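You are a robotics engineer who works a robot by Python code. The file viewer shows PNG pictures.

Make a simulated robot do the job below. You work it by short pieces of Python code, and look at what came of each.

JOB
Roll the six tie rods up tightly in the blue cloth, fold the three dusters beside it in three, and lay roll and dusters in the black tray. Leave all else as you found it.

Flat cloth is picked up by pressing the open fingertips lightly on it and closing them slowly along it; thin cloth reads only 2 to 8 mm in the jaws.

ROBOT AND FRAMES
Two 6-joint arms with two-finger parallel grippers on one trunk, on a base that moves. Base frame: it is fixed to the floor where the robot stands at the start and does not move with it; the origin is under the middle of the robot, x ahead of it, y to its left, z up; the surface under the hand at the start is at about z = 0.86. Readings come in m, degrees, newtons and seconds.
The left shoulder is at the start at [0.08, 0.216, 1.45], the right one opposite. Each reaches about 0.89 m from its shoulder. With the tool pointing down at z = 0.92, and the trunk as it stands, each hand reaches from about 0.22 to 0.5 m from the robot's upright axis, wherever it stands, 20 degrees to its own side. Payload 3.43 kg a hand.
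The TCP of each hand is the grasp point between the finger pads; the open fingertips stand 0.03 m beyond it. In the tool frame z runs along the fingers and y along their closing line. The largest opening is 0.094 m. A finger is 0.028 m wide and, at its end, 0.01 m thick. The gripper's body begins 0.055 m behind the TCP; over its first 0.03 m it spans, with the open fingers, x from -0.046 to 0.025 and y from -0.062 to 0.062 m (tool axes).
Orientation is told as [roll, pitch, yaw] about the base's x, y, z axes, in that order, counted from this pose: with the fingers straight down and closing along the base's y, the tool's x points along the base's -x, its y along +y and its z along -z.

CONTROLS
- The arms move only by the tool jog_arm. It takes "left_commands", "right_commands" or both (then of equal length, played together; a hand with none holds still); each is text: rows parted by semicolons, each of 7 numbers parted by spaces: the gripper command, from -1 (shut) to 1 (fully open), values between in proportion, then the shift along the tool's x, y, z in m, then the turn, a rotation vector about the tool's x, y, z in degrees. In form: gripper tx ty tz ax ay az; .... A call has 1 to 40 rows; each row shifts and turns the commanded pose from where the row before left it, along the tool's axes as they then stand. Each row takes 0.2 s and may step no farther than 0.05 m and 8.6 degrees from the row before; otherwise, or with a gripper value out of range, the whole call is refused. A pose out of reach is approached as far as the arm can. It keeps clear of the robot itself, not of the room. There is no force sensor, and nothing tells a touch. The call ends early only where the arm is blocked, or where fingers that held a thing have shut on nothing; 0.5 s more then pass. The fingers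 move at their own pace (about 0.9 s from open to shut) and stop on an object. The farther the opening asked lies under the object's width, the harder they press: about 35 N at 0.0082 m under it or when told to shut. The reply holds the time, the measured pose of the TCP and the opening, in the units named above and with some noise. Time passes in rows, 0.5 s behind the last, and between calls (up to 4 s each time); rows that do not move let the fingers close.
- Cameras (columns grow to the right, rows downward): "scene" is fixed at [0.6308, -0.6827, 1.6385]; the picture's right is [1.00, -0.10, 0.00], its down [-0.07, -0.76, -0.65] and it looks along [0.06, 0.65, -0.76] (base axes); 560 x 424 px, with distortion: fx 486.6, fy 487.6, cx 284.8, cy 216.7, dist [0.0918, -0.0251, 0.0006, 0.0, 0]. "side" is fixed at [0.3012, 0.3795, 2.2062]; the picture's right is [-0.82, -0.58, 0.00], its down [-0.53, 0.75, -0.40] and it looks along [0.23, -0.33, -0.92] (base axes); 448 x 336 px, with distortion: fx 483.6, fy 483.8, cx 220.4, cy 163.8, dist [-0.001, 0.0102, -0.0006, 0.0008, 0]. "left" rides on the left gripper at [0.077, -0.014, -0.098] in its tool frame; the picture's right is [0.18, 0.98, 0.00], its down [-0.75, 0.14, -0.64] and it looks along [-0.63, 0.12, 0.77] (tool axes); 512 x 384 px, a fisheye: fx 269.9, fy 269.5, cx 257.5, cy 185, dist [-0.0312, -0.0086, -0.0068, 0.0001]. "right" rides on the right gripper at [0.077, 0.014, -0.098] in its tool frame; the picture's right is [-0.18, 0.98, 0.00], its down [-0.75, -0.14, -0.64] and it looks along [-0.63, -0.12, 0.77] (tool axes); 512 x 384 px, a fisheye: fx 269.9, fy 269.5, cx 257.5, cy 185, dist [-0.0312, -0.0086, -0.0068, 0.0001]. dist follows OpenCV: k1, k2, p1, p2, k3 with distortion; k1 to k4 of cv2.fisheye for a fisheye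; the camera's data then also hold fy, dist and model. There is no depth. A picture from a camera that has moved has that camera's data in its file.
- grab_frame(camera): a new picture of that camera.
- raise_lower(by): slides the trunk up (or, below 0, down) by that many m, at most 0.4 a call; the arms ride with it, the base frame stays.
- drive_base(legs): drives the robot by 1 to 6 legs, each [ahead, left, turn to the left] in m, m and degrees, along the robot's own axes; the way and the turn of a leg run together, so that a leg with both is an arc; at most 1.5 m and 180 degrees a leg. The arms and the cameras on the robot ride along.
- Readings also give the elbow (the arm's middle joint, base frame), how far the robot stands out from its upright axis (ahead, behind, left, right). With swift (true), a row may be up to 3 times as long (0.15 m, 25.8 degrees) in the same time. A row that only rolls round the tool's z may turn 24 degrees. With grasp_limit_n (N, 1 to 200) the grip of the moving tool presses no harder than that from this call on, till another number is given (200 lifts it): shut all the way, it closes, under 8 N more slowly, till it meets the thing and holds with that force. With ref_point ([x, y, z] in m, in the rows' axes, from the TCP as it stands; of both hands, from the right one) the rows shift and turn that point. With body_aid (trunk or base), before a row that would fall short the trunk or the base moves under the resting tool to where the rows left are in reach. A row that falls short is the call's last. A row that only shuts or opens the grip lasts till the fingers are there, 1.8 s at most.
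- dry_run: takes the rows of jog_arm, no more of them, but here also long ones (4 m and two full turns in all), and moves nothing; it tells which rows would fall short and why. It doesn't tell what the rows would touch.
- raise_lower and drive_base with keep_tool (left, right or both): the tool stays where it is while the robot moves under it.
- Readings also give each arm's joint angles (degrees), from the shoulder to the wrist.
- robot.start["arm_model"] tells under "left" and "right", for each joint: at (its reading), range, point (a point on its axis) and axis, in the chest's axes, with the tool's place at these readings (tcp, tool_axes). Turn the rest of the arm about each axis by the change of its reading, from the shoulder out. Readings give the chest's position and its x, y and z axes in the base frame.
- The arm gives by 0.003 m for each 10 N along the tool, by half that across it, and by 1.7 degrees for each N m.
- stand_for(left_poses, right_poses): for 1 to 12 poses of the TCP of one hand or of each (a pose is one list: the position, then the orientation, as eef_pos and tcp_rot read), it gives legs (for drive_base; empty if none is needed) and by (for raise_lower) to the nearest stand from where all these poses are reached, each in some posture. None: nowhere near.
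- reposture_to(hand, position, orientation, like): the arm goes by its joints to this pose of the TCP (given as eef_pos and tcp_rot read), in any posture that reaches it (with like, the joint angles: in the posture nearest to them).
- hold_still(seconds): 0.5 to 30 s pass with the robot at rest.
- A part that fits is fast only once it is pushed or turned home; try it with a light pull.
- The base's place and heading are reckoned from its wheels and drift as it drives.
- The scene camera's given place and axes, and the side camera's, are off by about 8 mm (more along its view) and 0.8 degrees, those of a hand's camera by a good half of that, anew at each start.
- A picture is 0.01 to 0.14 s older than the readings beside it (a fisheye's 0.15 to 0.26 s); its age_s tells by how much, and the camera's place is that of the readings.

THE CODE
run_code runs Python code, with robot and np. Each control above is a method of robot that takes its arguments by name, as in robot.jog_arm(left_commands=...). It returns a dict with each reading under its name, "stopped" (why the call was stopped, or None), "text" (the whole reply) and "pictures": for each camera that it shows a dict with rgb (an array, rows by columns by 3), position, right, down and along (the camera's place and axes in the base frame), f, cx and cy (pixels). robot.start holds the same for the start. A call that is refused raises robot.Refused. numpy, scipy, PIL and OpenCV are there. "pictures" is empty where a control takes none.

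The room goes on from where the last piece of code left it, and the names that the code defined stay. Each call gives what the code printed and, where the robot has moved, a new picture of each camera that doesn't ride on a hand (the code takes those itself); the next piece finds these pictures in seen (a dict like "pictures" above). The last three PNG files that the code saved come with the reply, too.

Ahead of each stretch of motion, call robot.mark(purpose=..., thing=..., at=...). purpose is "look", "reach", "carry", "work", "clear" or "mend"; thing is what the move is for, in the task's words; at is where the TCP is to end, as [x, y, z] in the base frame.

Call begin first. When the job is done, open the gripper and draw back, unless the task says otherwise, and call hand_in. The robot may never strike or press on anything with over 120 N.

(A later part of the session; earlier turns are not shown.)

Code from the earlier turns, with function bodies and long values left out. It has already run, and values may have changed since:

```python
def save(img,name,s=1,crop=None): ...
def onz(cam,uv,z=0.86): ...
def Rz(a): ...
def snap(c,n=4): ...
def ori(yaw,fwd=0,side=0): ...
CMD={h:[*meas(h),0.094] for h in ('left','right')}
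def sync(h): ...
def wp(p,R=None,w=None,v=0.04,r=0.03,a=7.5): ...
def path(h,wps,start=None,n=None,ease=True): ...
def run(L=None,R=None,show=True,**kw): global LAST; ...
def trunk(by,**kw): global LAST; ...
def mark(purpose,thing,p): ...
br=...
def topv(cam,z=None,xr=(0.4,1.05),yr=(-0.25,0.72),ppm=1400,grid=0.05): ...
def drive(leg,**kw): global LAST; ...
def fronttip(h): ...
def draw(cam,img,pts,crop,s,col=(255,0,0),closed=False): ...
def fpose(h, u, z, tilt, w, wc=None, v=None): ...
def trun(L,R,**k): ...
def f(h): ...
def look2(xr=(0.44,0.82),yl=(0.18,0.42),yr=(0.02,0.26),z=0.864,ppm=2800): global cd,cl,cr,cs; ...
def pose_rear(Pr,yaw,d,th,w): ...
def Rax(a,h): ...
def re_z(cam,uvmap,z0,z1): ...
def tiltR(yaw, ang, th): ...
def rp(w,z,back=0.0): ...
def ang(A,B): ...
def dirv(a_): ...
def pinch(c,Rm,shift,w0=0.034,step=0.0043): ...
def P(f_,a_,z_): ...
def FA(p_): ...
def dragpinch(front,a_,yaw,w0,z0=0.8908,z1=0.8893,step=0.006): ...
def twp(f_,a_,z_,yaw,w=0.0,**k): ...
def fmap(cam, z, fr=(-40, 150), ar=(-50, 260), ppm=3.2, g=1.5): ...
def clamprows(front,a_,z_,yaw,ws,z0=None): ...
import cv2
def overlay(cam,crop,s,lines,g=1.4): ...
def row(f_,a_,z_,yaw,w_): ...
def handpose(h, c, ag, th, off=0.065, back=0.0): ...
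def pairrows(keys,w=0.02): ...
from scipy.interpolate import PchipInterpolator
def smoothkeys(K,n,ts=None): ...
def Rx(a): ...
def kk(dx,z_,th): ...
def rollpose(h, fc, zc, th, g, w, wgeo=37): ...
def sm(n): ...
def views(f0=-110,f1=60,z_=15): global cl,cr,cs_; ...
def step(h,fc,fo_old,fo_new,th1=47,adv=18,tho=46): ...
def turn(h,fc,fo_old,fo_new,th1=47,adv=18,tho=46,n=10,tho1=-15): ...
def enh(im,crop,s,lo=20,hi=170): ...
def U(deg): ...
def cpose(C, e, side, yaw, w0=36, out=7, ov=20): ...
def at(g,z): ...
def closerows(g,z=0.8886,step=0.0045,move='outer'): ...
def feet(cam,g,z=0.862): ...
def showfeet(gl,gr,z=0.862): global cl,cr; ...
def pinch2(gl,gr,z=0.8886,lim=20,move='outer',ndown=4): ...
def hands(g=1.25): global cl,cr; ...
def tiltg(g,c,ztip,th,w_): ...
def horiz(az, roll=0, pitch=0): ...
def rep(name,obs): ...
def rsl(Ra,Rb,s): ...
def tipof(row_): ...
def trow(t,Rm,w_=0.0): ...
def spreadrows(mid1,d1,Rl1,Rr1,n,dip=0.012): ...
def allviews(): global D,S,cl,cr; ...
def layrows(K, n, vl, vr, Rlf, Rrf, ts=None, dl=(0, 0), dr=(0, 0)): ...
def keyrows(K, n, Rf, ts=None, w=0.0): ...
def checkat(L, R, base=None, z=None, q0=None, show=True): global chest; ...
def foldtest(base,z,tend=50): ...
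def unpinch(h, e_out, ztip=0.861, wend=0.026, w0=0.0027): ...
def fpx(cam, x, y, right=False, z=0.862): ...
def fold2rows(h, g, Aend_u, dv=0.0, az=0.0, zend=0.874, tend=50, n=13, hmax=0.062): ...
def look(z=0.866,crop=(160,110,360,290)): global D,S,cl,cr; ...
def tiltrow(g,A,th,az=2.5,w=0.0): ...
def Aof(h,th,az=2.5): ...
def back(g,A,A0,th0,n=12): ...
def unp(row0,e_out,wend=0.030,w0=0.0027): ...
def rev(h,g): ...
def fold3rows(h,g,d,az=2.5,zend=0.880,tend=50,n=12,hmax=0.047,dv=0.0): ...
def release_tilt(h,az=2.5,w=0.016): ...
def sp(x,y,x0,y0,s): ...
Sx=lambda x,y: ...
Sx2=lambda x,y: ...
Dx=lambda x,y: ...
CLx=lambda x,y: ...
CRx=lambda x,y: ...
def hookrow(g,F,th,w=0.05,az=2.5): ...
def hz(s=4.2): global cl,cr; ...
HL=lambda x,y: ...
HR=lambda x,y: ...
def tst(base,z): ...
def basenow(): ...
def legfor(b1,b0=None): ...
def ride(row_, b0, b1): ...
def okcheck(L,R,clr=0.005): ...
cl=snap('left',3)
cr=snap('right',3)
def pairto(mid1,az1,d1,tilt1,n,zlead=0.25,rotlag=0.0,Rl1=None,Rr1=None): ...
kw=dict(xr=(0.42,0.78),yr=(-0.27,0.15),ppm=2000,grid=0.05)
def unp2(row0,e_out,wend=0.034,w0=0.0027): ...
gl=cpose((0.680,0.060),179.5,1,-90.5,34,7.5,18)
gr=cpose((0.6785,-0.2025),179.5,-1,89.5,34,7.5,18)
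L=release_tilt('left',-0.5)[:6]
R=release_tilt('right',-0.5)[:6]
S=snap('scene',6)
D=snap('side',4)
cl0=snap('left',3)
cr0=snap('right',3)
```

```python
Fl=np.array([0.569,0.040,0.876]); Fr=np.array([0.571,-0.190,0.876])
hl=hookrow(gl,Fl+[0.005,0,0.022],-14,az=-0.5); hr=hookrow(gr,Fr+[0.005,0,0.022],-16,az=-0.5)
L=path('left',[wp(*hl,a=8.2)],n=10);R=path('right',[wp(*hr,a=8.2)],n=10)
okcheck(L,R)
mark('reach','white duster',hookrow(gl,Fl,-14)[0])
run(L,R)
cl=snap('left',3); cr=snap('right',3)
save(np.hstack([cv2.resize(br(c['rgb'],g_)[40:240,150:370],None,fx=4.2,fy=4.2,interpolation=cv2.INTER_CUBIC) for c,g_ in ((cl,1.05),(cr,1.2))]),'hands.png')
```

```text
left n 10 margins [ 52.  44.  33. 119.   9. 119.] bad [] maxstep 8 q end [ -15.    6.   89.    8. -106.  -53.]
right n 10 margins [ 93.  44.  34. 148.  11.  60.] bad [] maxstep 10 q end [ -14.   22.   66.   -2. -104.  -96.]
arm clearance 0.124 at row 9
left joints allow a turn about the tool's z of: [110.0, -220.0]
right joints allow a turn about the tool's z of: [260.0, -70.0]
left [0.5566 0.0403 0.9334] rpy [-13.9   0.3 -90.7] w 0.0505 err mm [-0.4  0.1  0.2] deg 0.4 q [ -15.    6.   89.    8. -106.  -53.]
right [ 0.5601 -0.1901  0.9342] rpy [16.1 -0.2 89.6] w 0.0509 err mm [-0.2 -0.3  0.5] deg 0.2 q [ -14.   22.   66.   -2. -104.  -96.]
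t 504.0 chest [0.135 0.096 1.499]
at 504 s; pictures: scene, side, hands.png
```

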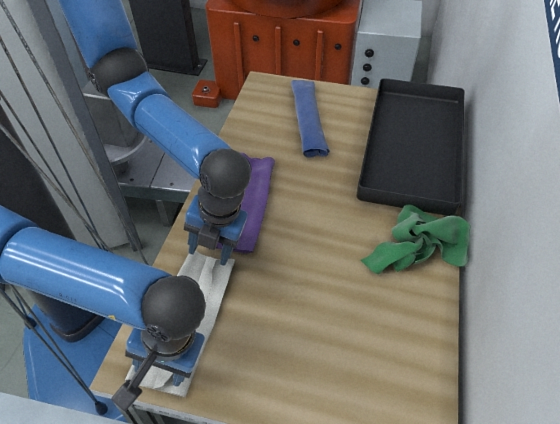

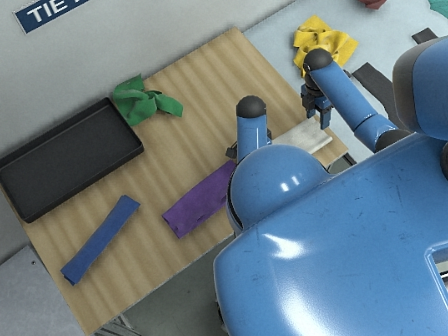

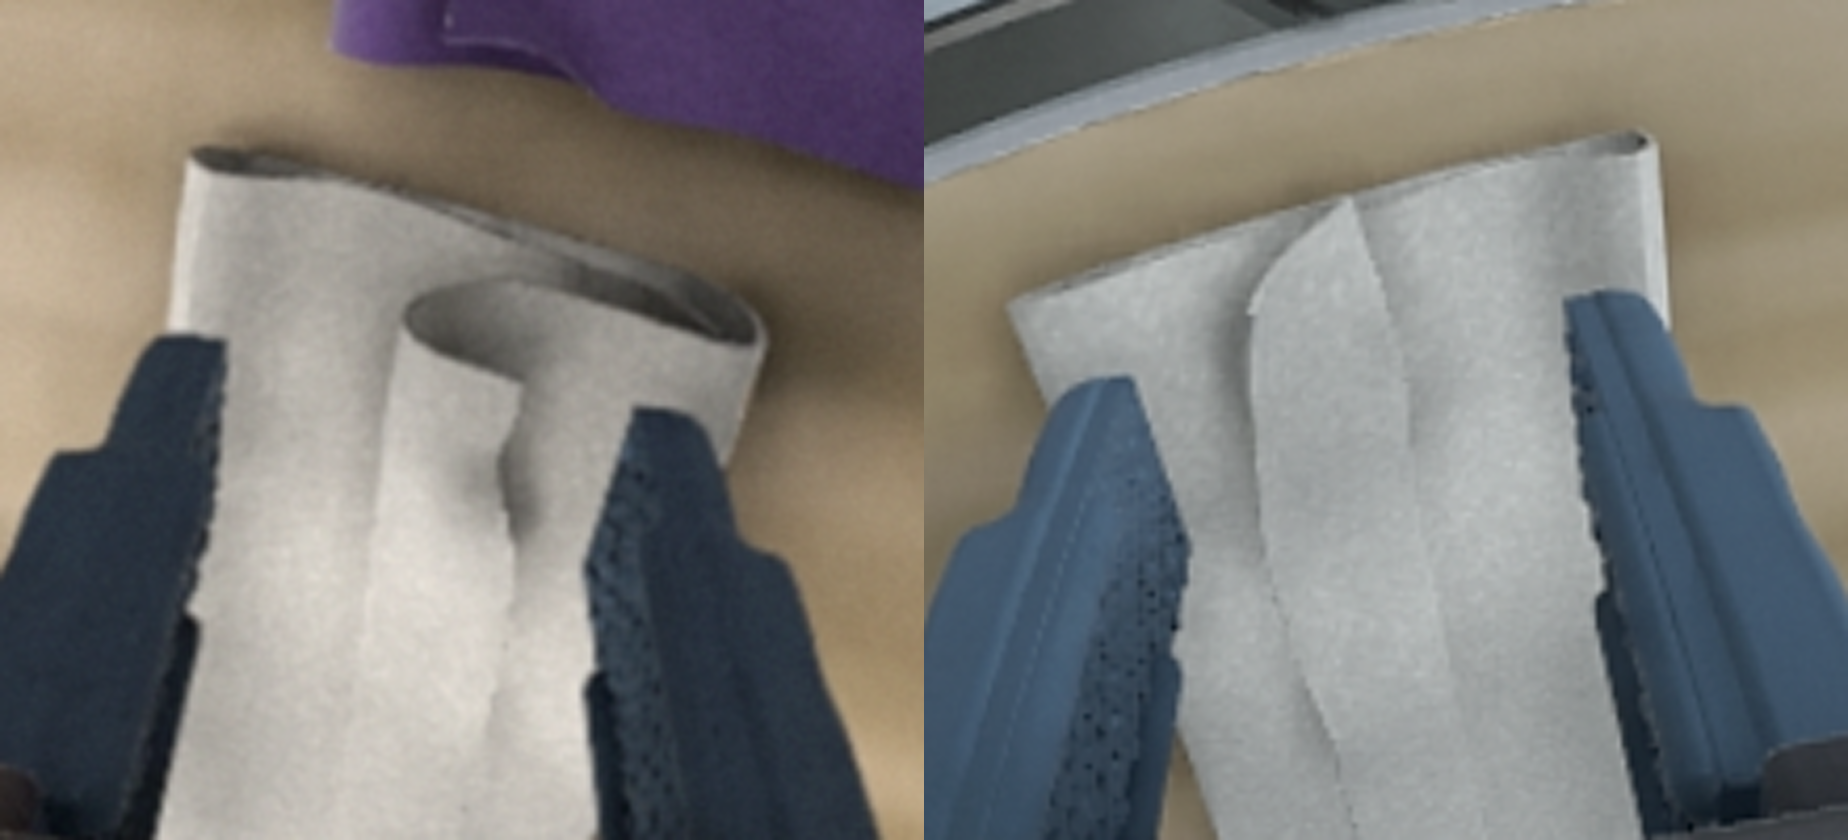

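```python
HL0=lambda x,y: sp(x,y,150,20,4.2); HR0=lambda x,y: sp(x-924,y,150,20,4.2)
rep('L corner',[(cl,HL(522,384)),(cl0,HL0(295,345))])
rep('L crease',[(cl,HL(402,322)),(cl0,HL0(192,318))])
rep('L far fold',[(cl,HL(766,335)),(cl0,HL0(385,255))])
rep('R corner',[(cr,HR(1250,315)),(cr0,HR0(1478,248))])
rep('R crease',[(cr,HR(1352,198)),(cr0,HR0(1605,195))])
rep('R far fold',[(cr,HR(1008,303)),(cr0,HR0(1440,175))])
print([onz(cl,HL(*p),z).round(3) for p,z in (((500,470),0.879),((513,560),0.873),((495,700),0.868))])
print([onz(cr,HR(*p),z).round(3) for p,z in (((1255,450),0.878),((1275,590),0.869),((1335,760),0.868))])
```

```text
L corner [0.559 0.043 0.883] dist 0.159 [array([-0.1,  0.1]), array([-0. , -0.1])]
L crease [0.538 0.048 0.875] dist 0.156 [array([ 1.5, -4.6]), array([0.7, 3.7])]
L far fold [0.591 0.057 0.875] dist 0.145 [array([-1. ,  2.4]), array([-0. , -1.7])]
R corner [ 0.561 -0.199  0.886] dist 0.4 [array([0.1, 0.4]), array([ 0. , -0.3])]
R crease [ 0.541 -0.207  0.871] dist 0.408 [array([-0.4, -1.1]), array([-0.1,  0.9])]
R far fold [ 0.594 -0.205  0.865] dist 0.406 [array([-0.1, -0.4]), array([-0. ,  0.3])]
[array([0.558, 0.026, 0.879]), array([0.563, 0.005, 0.873]), array([ 0.567, -0.033,  0.868])]
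[array([ 0.565, -0.175,  0.878]), array([ 0.569, -0.142,  0.869]), array([ 0.568, -0.096,  0.868])]
at 504 s; pictures: none, as the robot has not moved
```

```python
KL=np.array([[0.574,0.040,0.898,-14],[0.570,0.036,0.879,-14],[0.567,0.035,0.874,-14],[0.561,0.035,0.875,-14],[0.551,0.035,0.880,-13],[0.540,0.035,0.884,-9],[0.526,0.035,0.880,-4],[0.514,0.035,0.874,0]])
KR=np.array([[0.576,-0.190,0.898,-16],[0.574,-0.189,0.879,-16],[0.572,-0.189,0.874,-16],[0.565,-0.189,0.875,-16],[0.554,-0.189,0.880,-14],[0.542,-0.189,0.884,-10],[0.528,-0.189,0.880,-5],[0.516,-0.189,0.873,0]])
ts=[0,2,3,4,6,8,10,12]; tt=np.arange(1,13)
L=[hookrow(gl,q[:3],q[3],az=-0.5) for q in PchipInterpolator(ts,KL)(tt)]
R=[hookrow(gr,q[:3],q[3],az=-0.5) for q in PchipInterpolator(ts,KR)(tt)]
okcheck(L,R)
mark('work','white duster',L[-1][0])
run(L,R); look(0.868,(90,220,330,424))
```

```text
left n 12 margins [ 79.  59.  48. 155.  11. 119.] bad [] maxstep 3 q end [-28.  -7.  99.  -0. -92. -41.]
right n 12 margins [ 93.  67.  57. 162.  13.  74.] bad [] maxstep 4 q end [-12.   1.  90.   0. -91. -98.]
arm clearance 0.117 at row 10
left joints allow a turn about the tool's z of: [130.0, -210.0]
right joints allow a turn about the tool's z of: [270.0, -70.0]
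left [0.4889 0.0353 0.9041] rpy [ -0.1   0.1 -90.8] w 0.0505 err mm [-0.1  0.1  0.1] deg 0.4 q [-28.  -7.  99.   0. -92. -42.]
right [ 0.4904 -0.1889  0.9032] rpy [ 0.1 -0.1 89.6] w 0.0509 err mm [-0.6 -0.1  0.2] deg 0.2 q [-12.   1.  90.   0. -92. -98.]
t 507.0 chest [0.135 0.096 1.499]
at 507 s; pictures: scene, side, top.png, hands.png, sc.png
```

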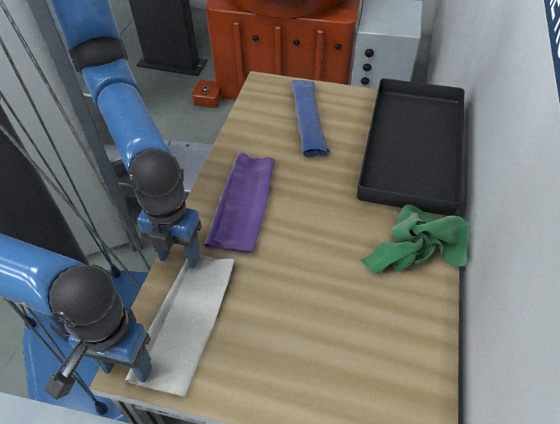

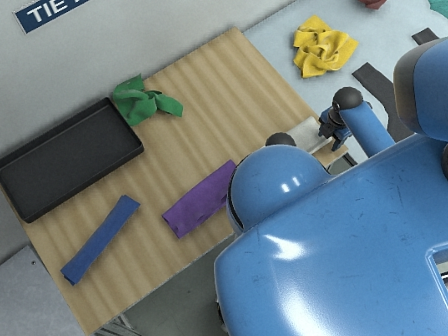

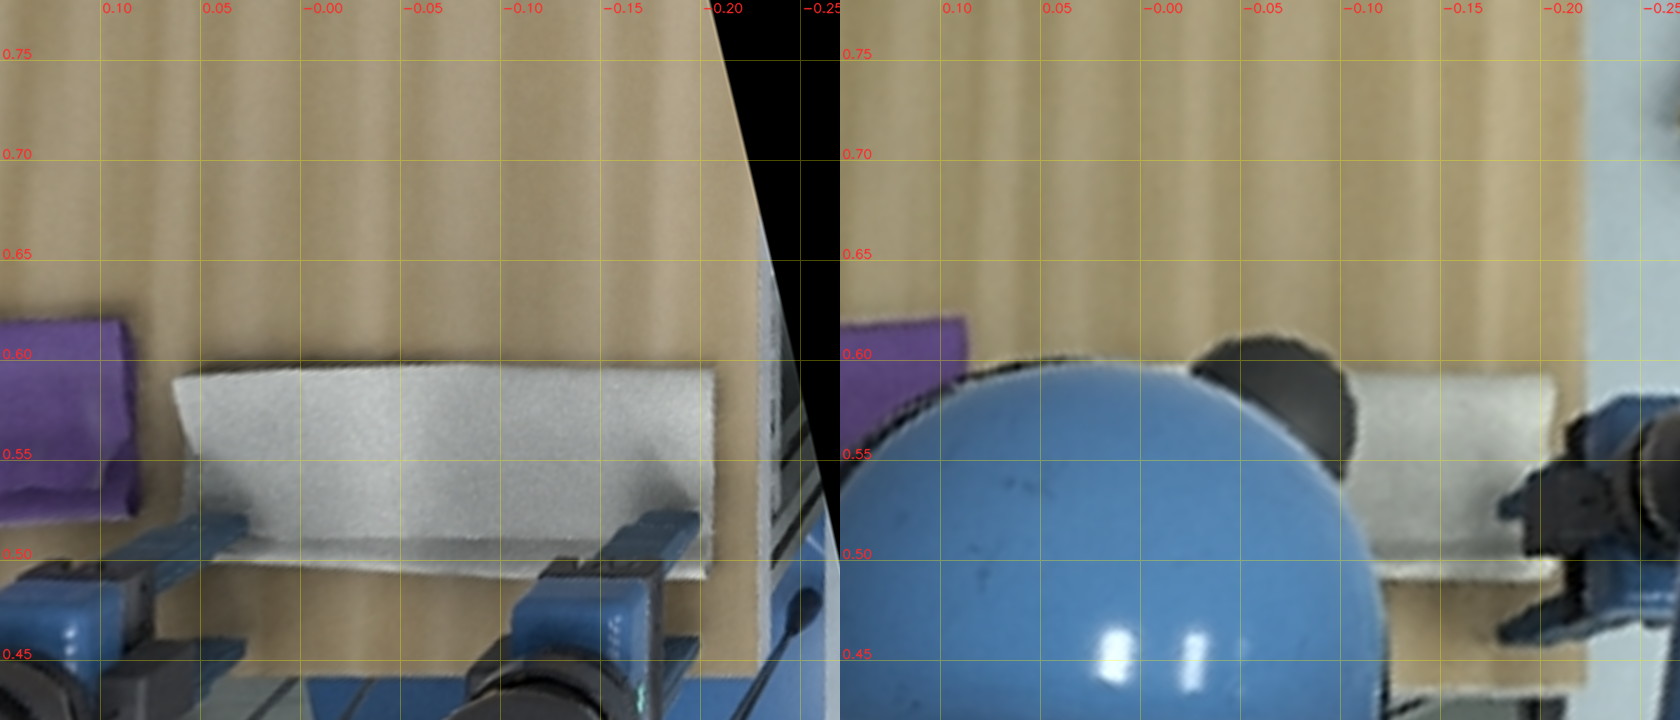

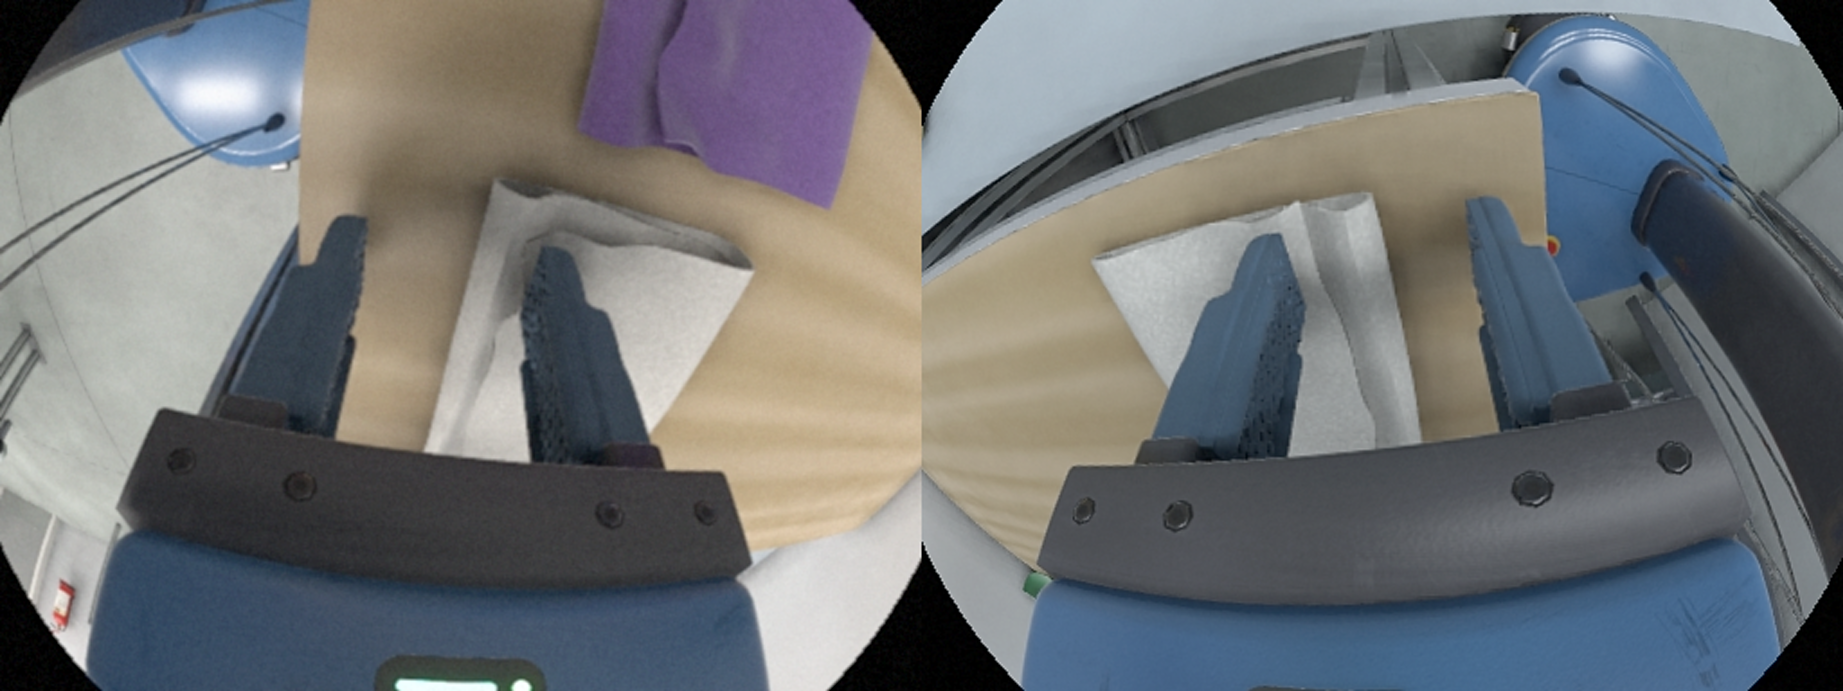

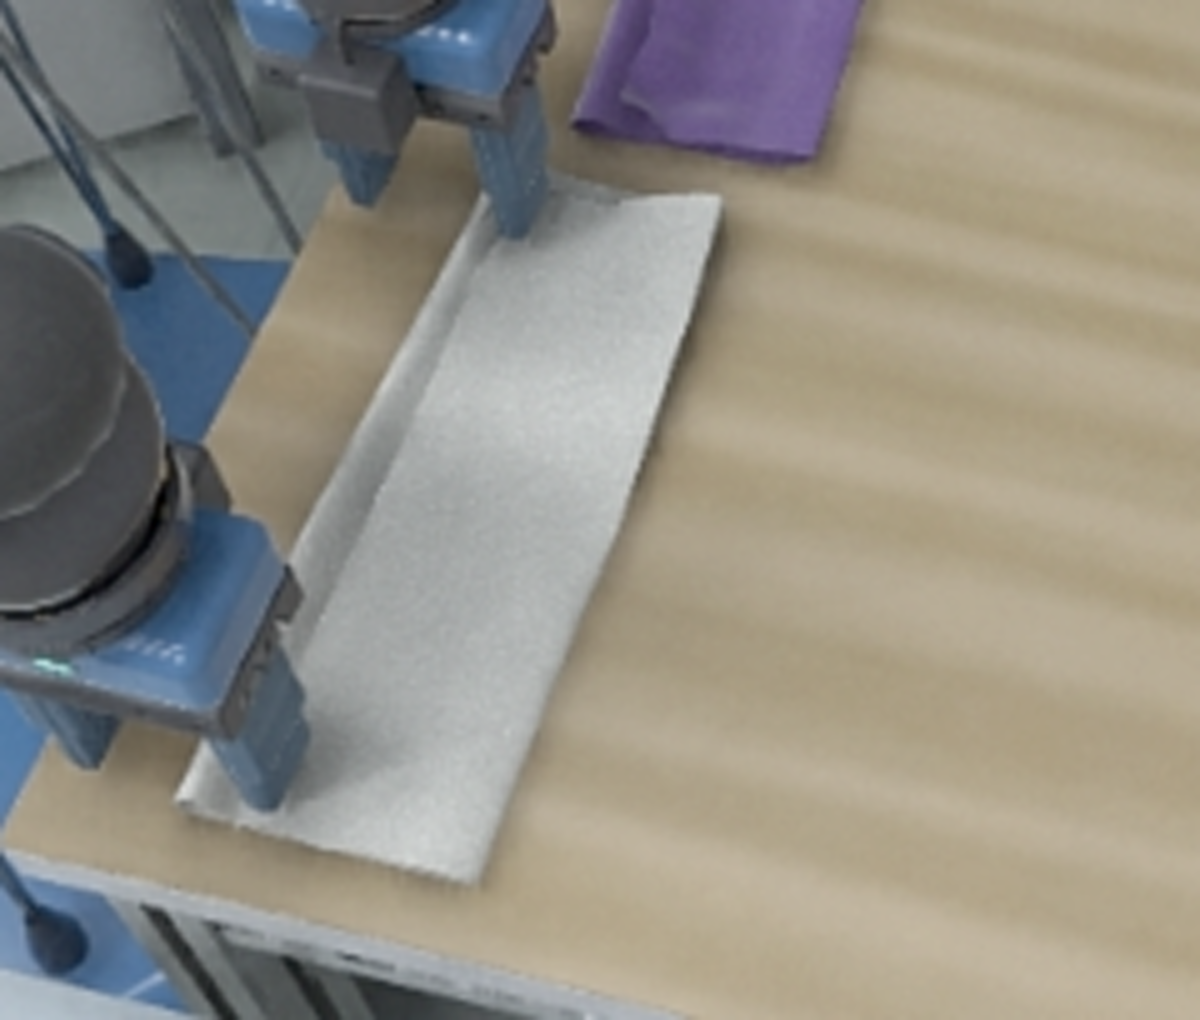

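```python
S=snap('scene',10); D=snap('side',10)
k5=dict(xr=(0.78,1.06),yr=(0.04,0.32),ppm=3000,grid=0.05)
save(np.hstack([topv(S,z=0.868,**k5),topv(D,z=0.868,**k5)]),'top.png')
save(enh(S['rgb'],(352,195,482,285),10,20,190),'sc.png')
save(enh(D['rgb'],(103,65,193,135),14,20,190),'d.png')
```

```text
at 507 s; pictures: top.png, sc.png, d.png
```

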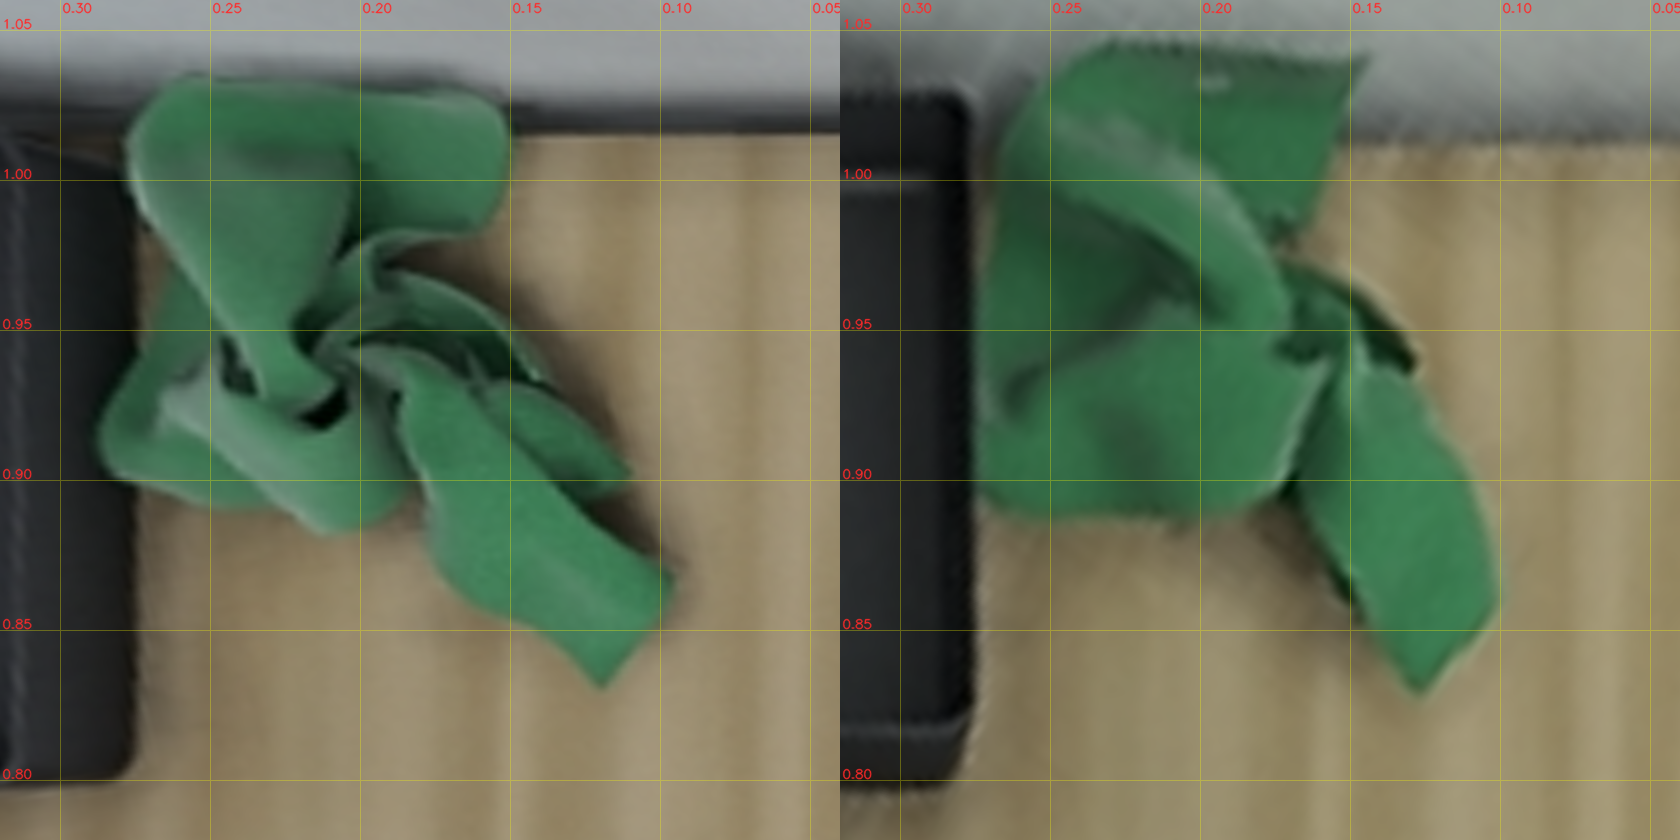

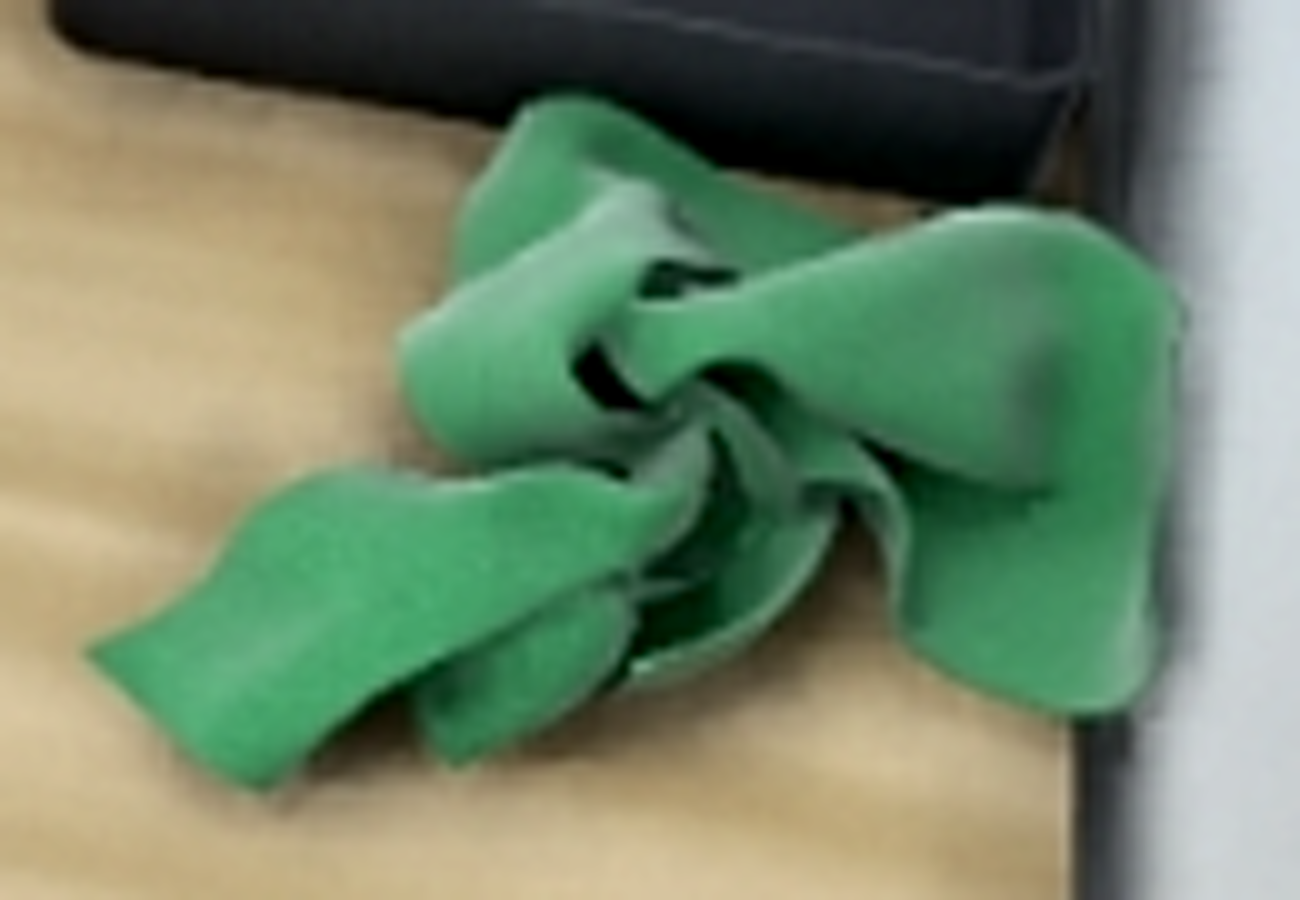

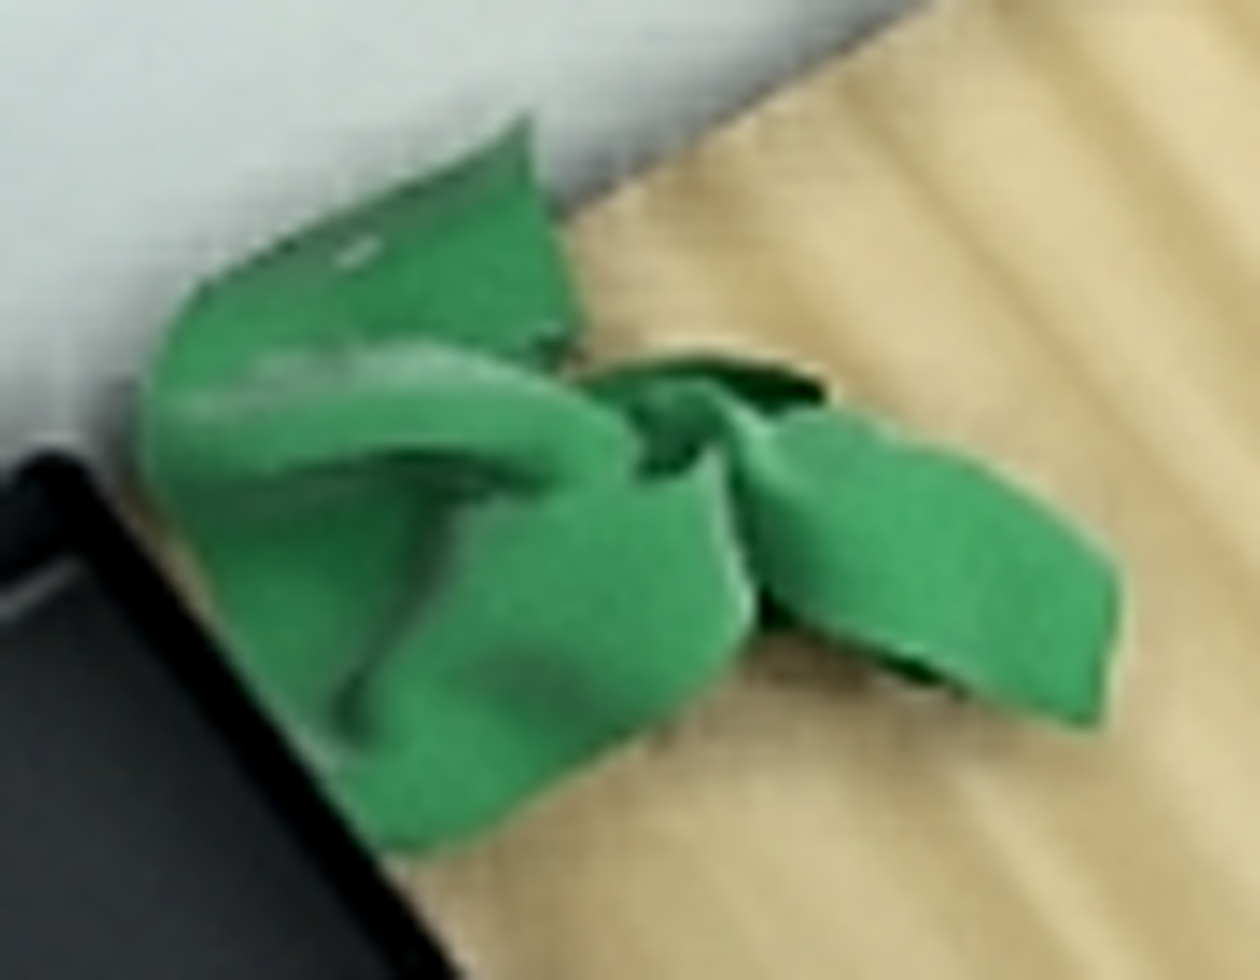

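```python
b0=basenow(); b3=(0.25,0.118,-8); print(b0,legfor(b3))
Lt=ride([np.array([0.775,0.12,0.985]),ori(-50),0.034],b3,b0)
Rt=ride(trow([0.66,-0.08,0.965],Rz(30)@ori(20,45),0.034),b3,b0)
print(Lt[0],Rt[0])
L=path('left',[wp(CMD['left'][0]+[0.005,0,0.04],None,0.045,v=0.025,a=8.2),wp(*Lt,a=8.2)],n=10)
R=path('right',[wp(CMD['right'][0]+[0.005,0,0.04],ori(85,4),0.045,v=0.025,a=8.2),wp(*Rt,a=8.2)],n=10)
okcheck(L,R)
```

```text
(np.float64(0.1352987538318678), np.float64(0.09513092282112132), np.float64(-21.020807946165757)) [0.10553950666533257, 0.05098831571461175, 13.020807946165757]
[ 0.6473 -0.0212  0.985 ] [ 0.4699 -0.1963  0.9862]
left n 10 margins [ 79.  59.  42. 164.  13. 130.] bad [] maxstep 4 q end [ -18.   17.   84.   -0. -101.  -24.]
right n 10 margins [ 95.  45.  32. 130.  22.  75.] bad [] maxstep 6 q end [  7. -21. 115.  34. -63. -72.]
arm clearance 0.118 at row 0
at 507 s; pictures: none, as the robot has not moved
```

```python
mark('clear','white duster',L[-1][0])
run(L,R)
S=snap('scene',4); save(topv(S,z=0.868,xr=(0.44,0.66),yr=(-0.25,0.40),ppm=2600,grid=0.05),'top.png')
mark('reach','green duster',[0.84,0.13,0.889])
drive(legfor(b3))
for h in CMD: sync(h)
print(basenow())
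hands(1.2)
save(np.hstack([topv(cl,z=0.868,**k5),topv(cr,z=0.868,**k5)]),'top2.png')
```

```text
left joints allow a turn about the tool's z of: [140.0, -190.0]
right joints allow a turn about the tool's z of: [240.0, -100.0]
left [ 0.6462 -0.0209  0.9852] rpy [ -0.    0.1 -63.1] w 0.0346 err mm [-1.   0.3  0.2] deg 0.1 q [ -18.   17.   84.    0. -101.  -24.]
right [ 0.469  -0.1969  0.9866] rpy [-18.6 -41.7  44.1] w 0.0331 err mm [-0.8 -0.6  0.4] deg 0.2 q [  7. -21. 115.  34. -63. -72.]
t 509.8 chest [0.135 0.096 1.499]
left [0.7776 0.1187 0.9847] rpy [ -0.1   0.1 -50.2] w 0.0346 err mm [130.4 139.9  -0.3] deg 12.8 q [ -18.   17.   84.    0. -101.  -24.]
right [ 0.6443 -0.0919  0.9861] rpy [-18.6 -41.6  57.1] w 0.0331 err mm [174.4 104.4  -0.1] deg 13.1 q [  7. -21. 115.  34. -63. -72.]
t 511.9 chest [0.254 0.119 1.499]
(np.float64(0.2493446208768231), np.float64(0.12081788858129573), np.float64(-8.220807946165756))
at 512 s; pictures: scene, side, top.png, hands.png, top2.png
```

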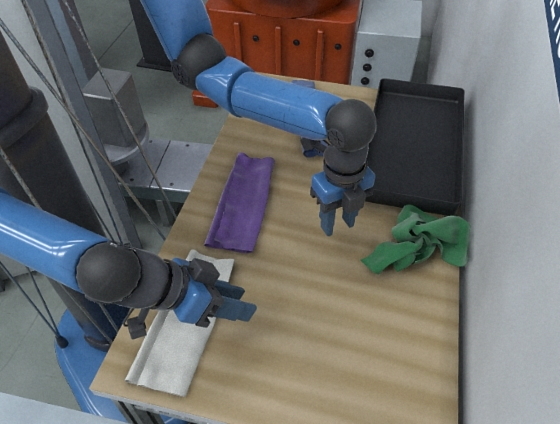

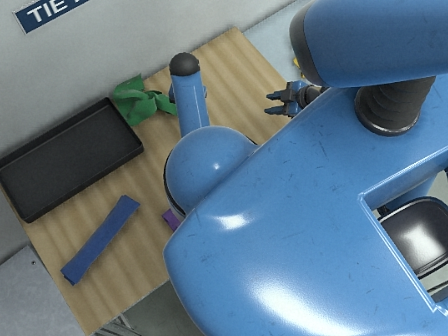

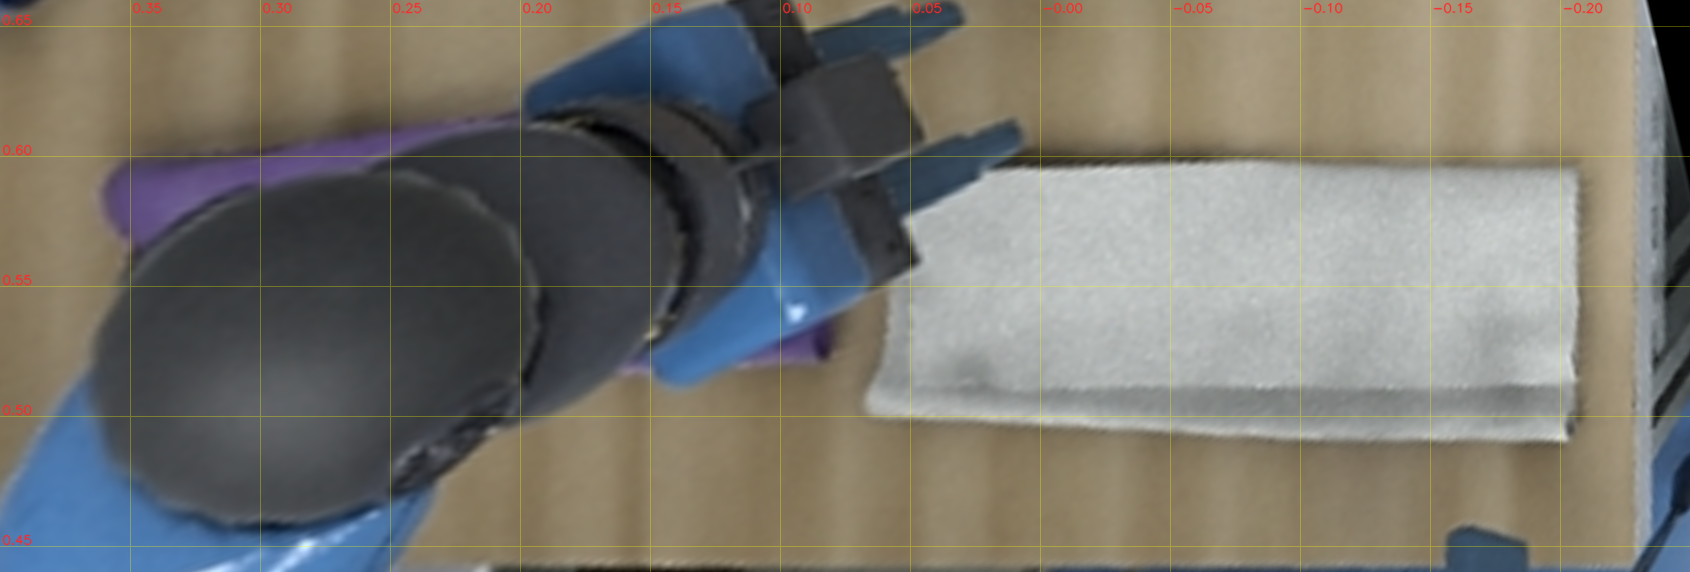

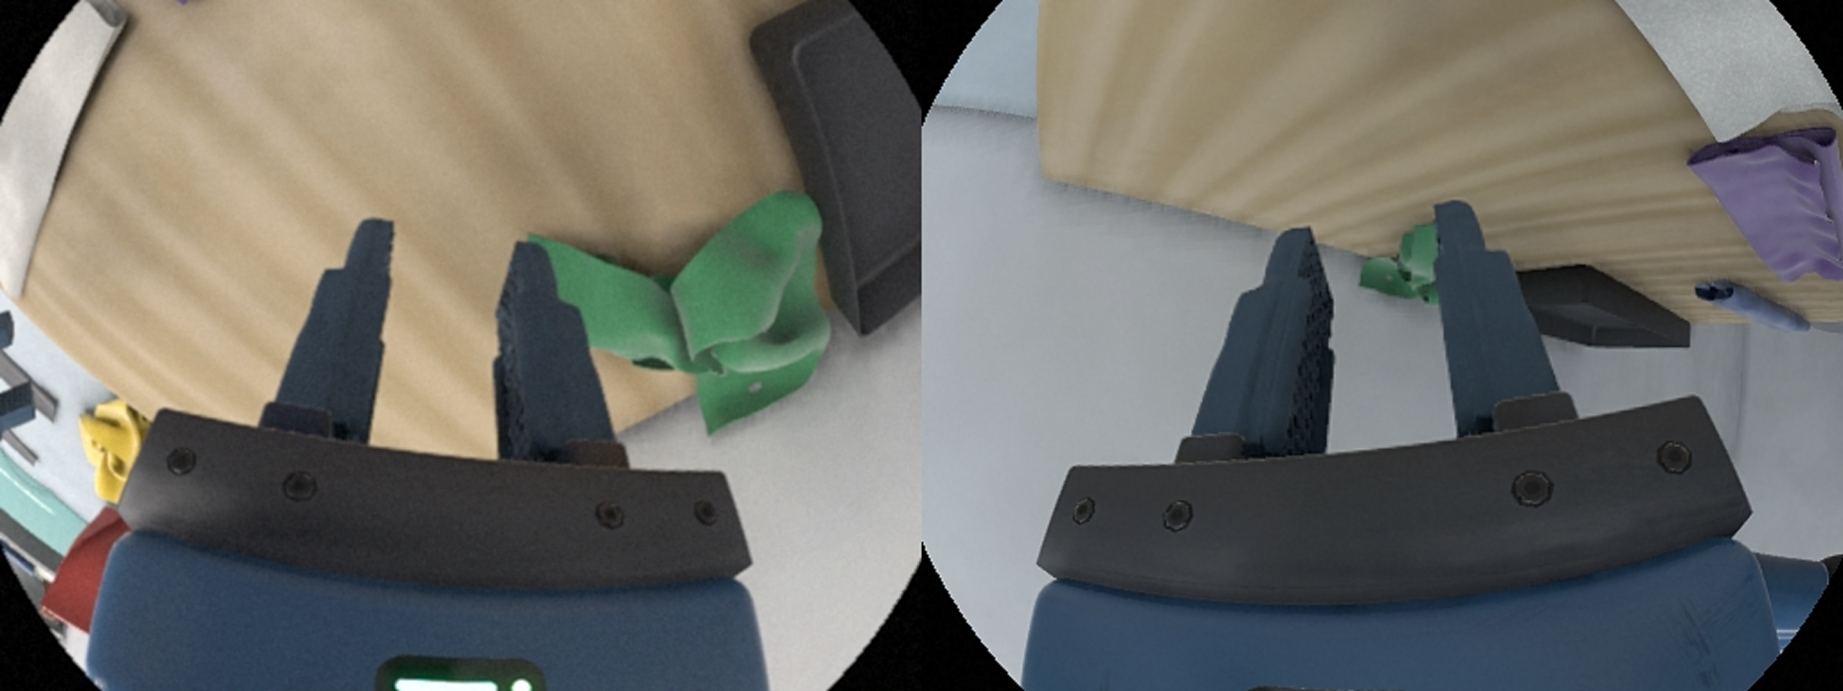

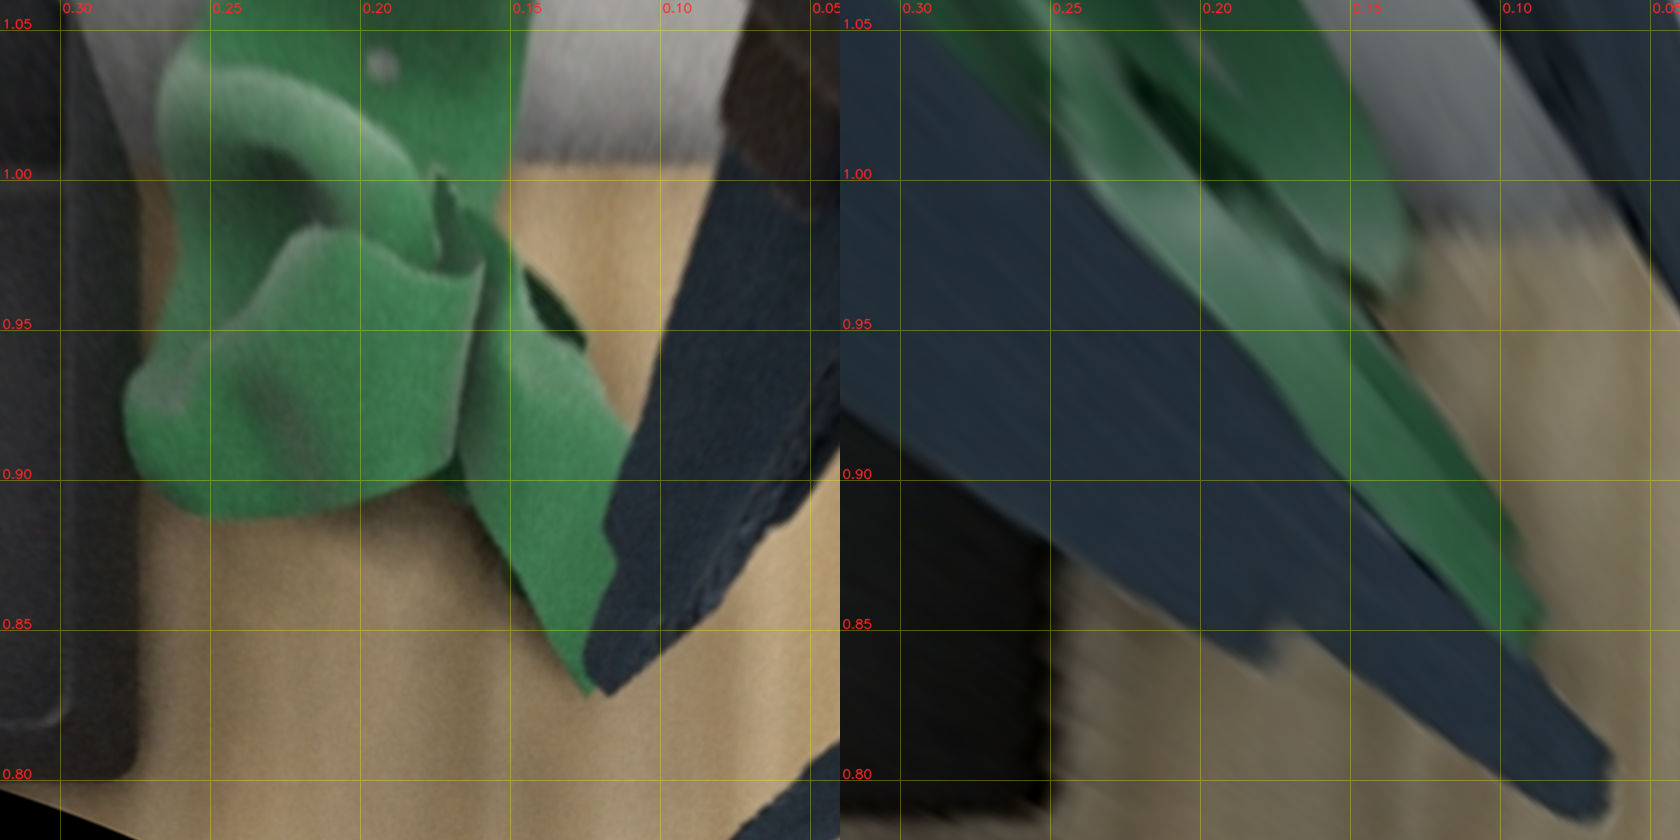

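```python
cl0=cl
L=path('left',[wp([0.845,0.130,0.945],ori(-55),0.034,v=0.025)])
okcheck(L,None)
run(L,None)
cl=snap('left',4); S=snap('scene',6)
save(enh(cl['rgb'],(140,20,440,260),5,20,200),'l.png')
save(enh(cl0['rgb'],(270,90,470,250),6,20,200),'l0.png')
save(enh(S['rgb'],(352,215,452,285),12,20,190),'sc.png')
```

```text
left n 5 margins [ 90.  84.  58. 164.  15. 139.] bad [] maxstep 6 q end [-14.  28.  60.  -0. -88. -33.]
right n 5 margins [100.  45.  32. 130.  52. 100.] bad [] maxstep 0 q end [  7. -21. 115.  34. -63. -72.]
arm clearance 0.173 at row 0
left joints allow a turn about the tool's z of: [130.0, -200.0]
left [0.844  0.1296 0.9457] rpy [ -0.1   0.3 -54.8] w 0.0346 err mm [-1.  -0.4  0.7] deg 0.4 q [-14.  28.  60.  -0. -89. -33.]
right [ 0.6432 -0.0927  0.9864] rpy [-18.6 -41.6  57.1] w 0.0331 err mm [-1.1 -0.8  0.3] deg 0.0 q [  7. -21. 115.  34. -63. -72.]
t 513.4 chest [0.252 0.118 1.499]
at 513 s; pictures: scene, side, l.png, l0.png, sc.png
```

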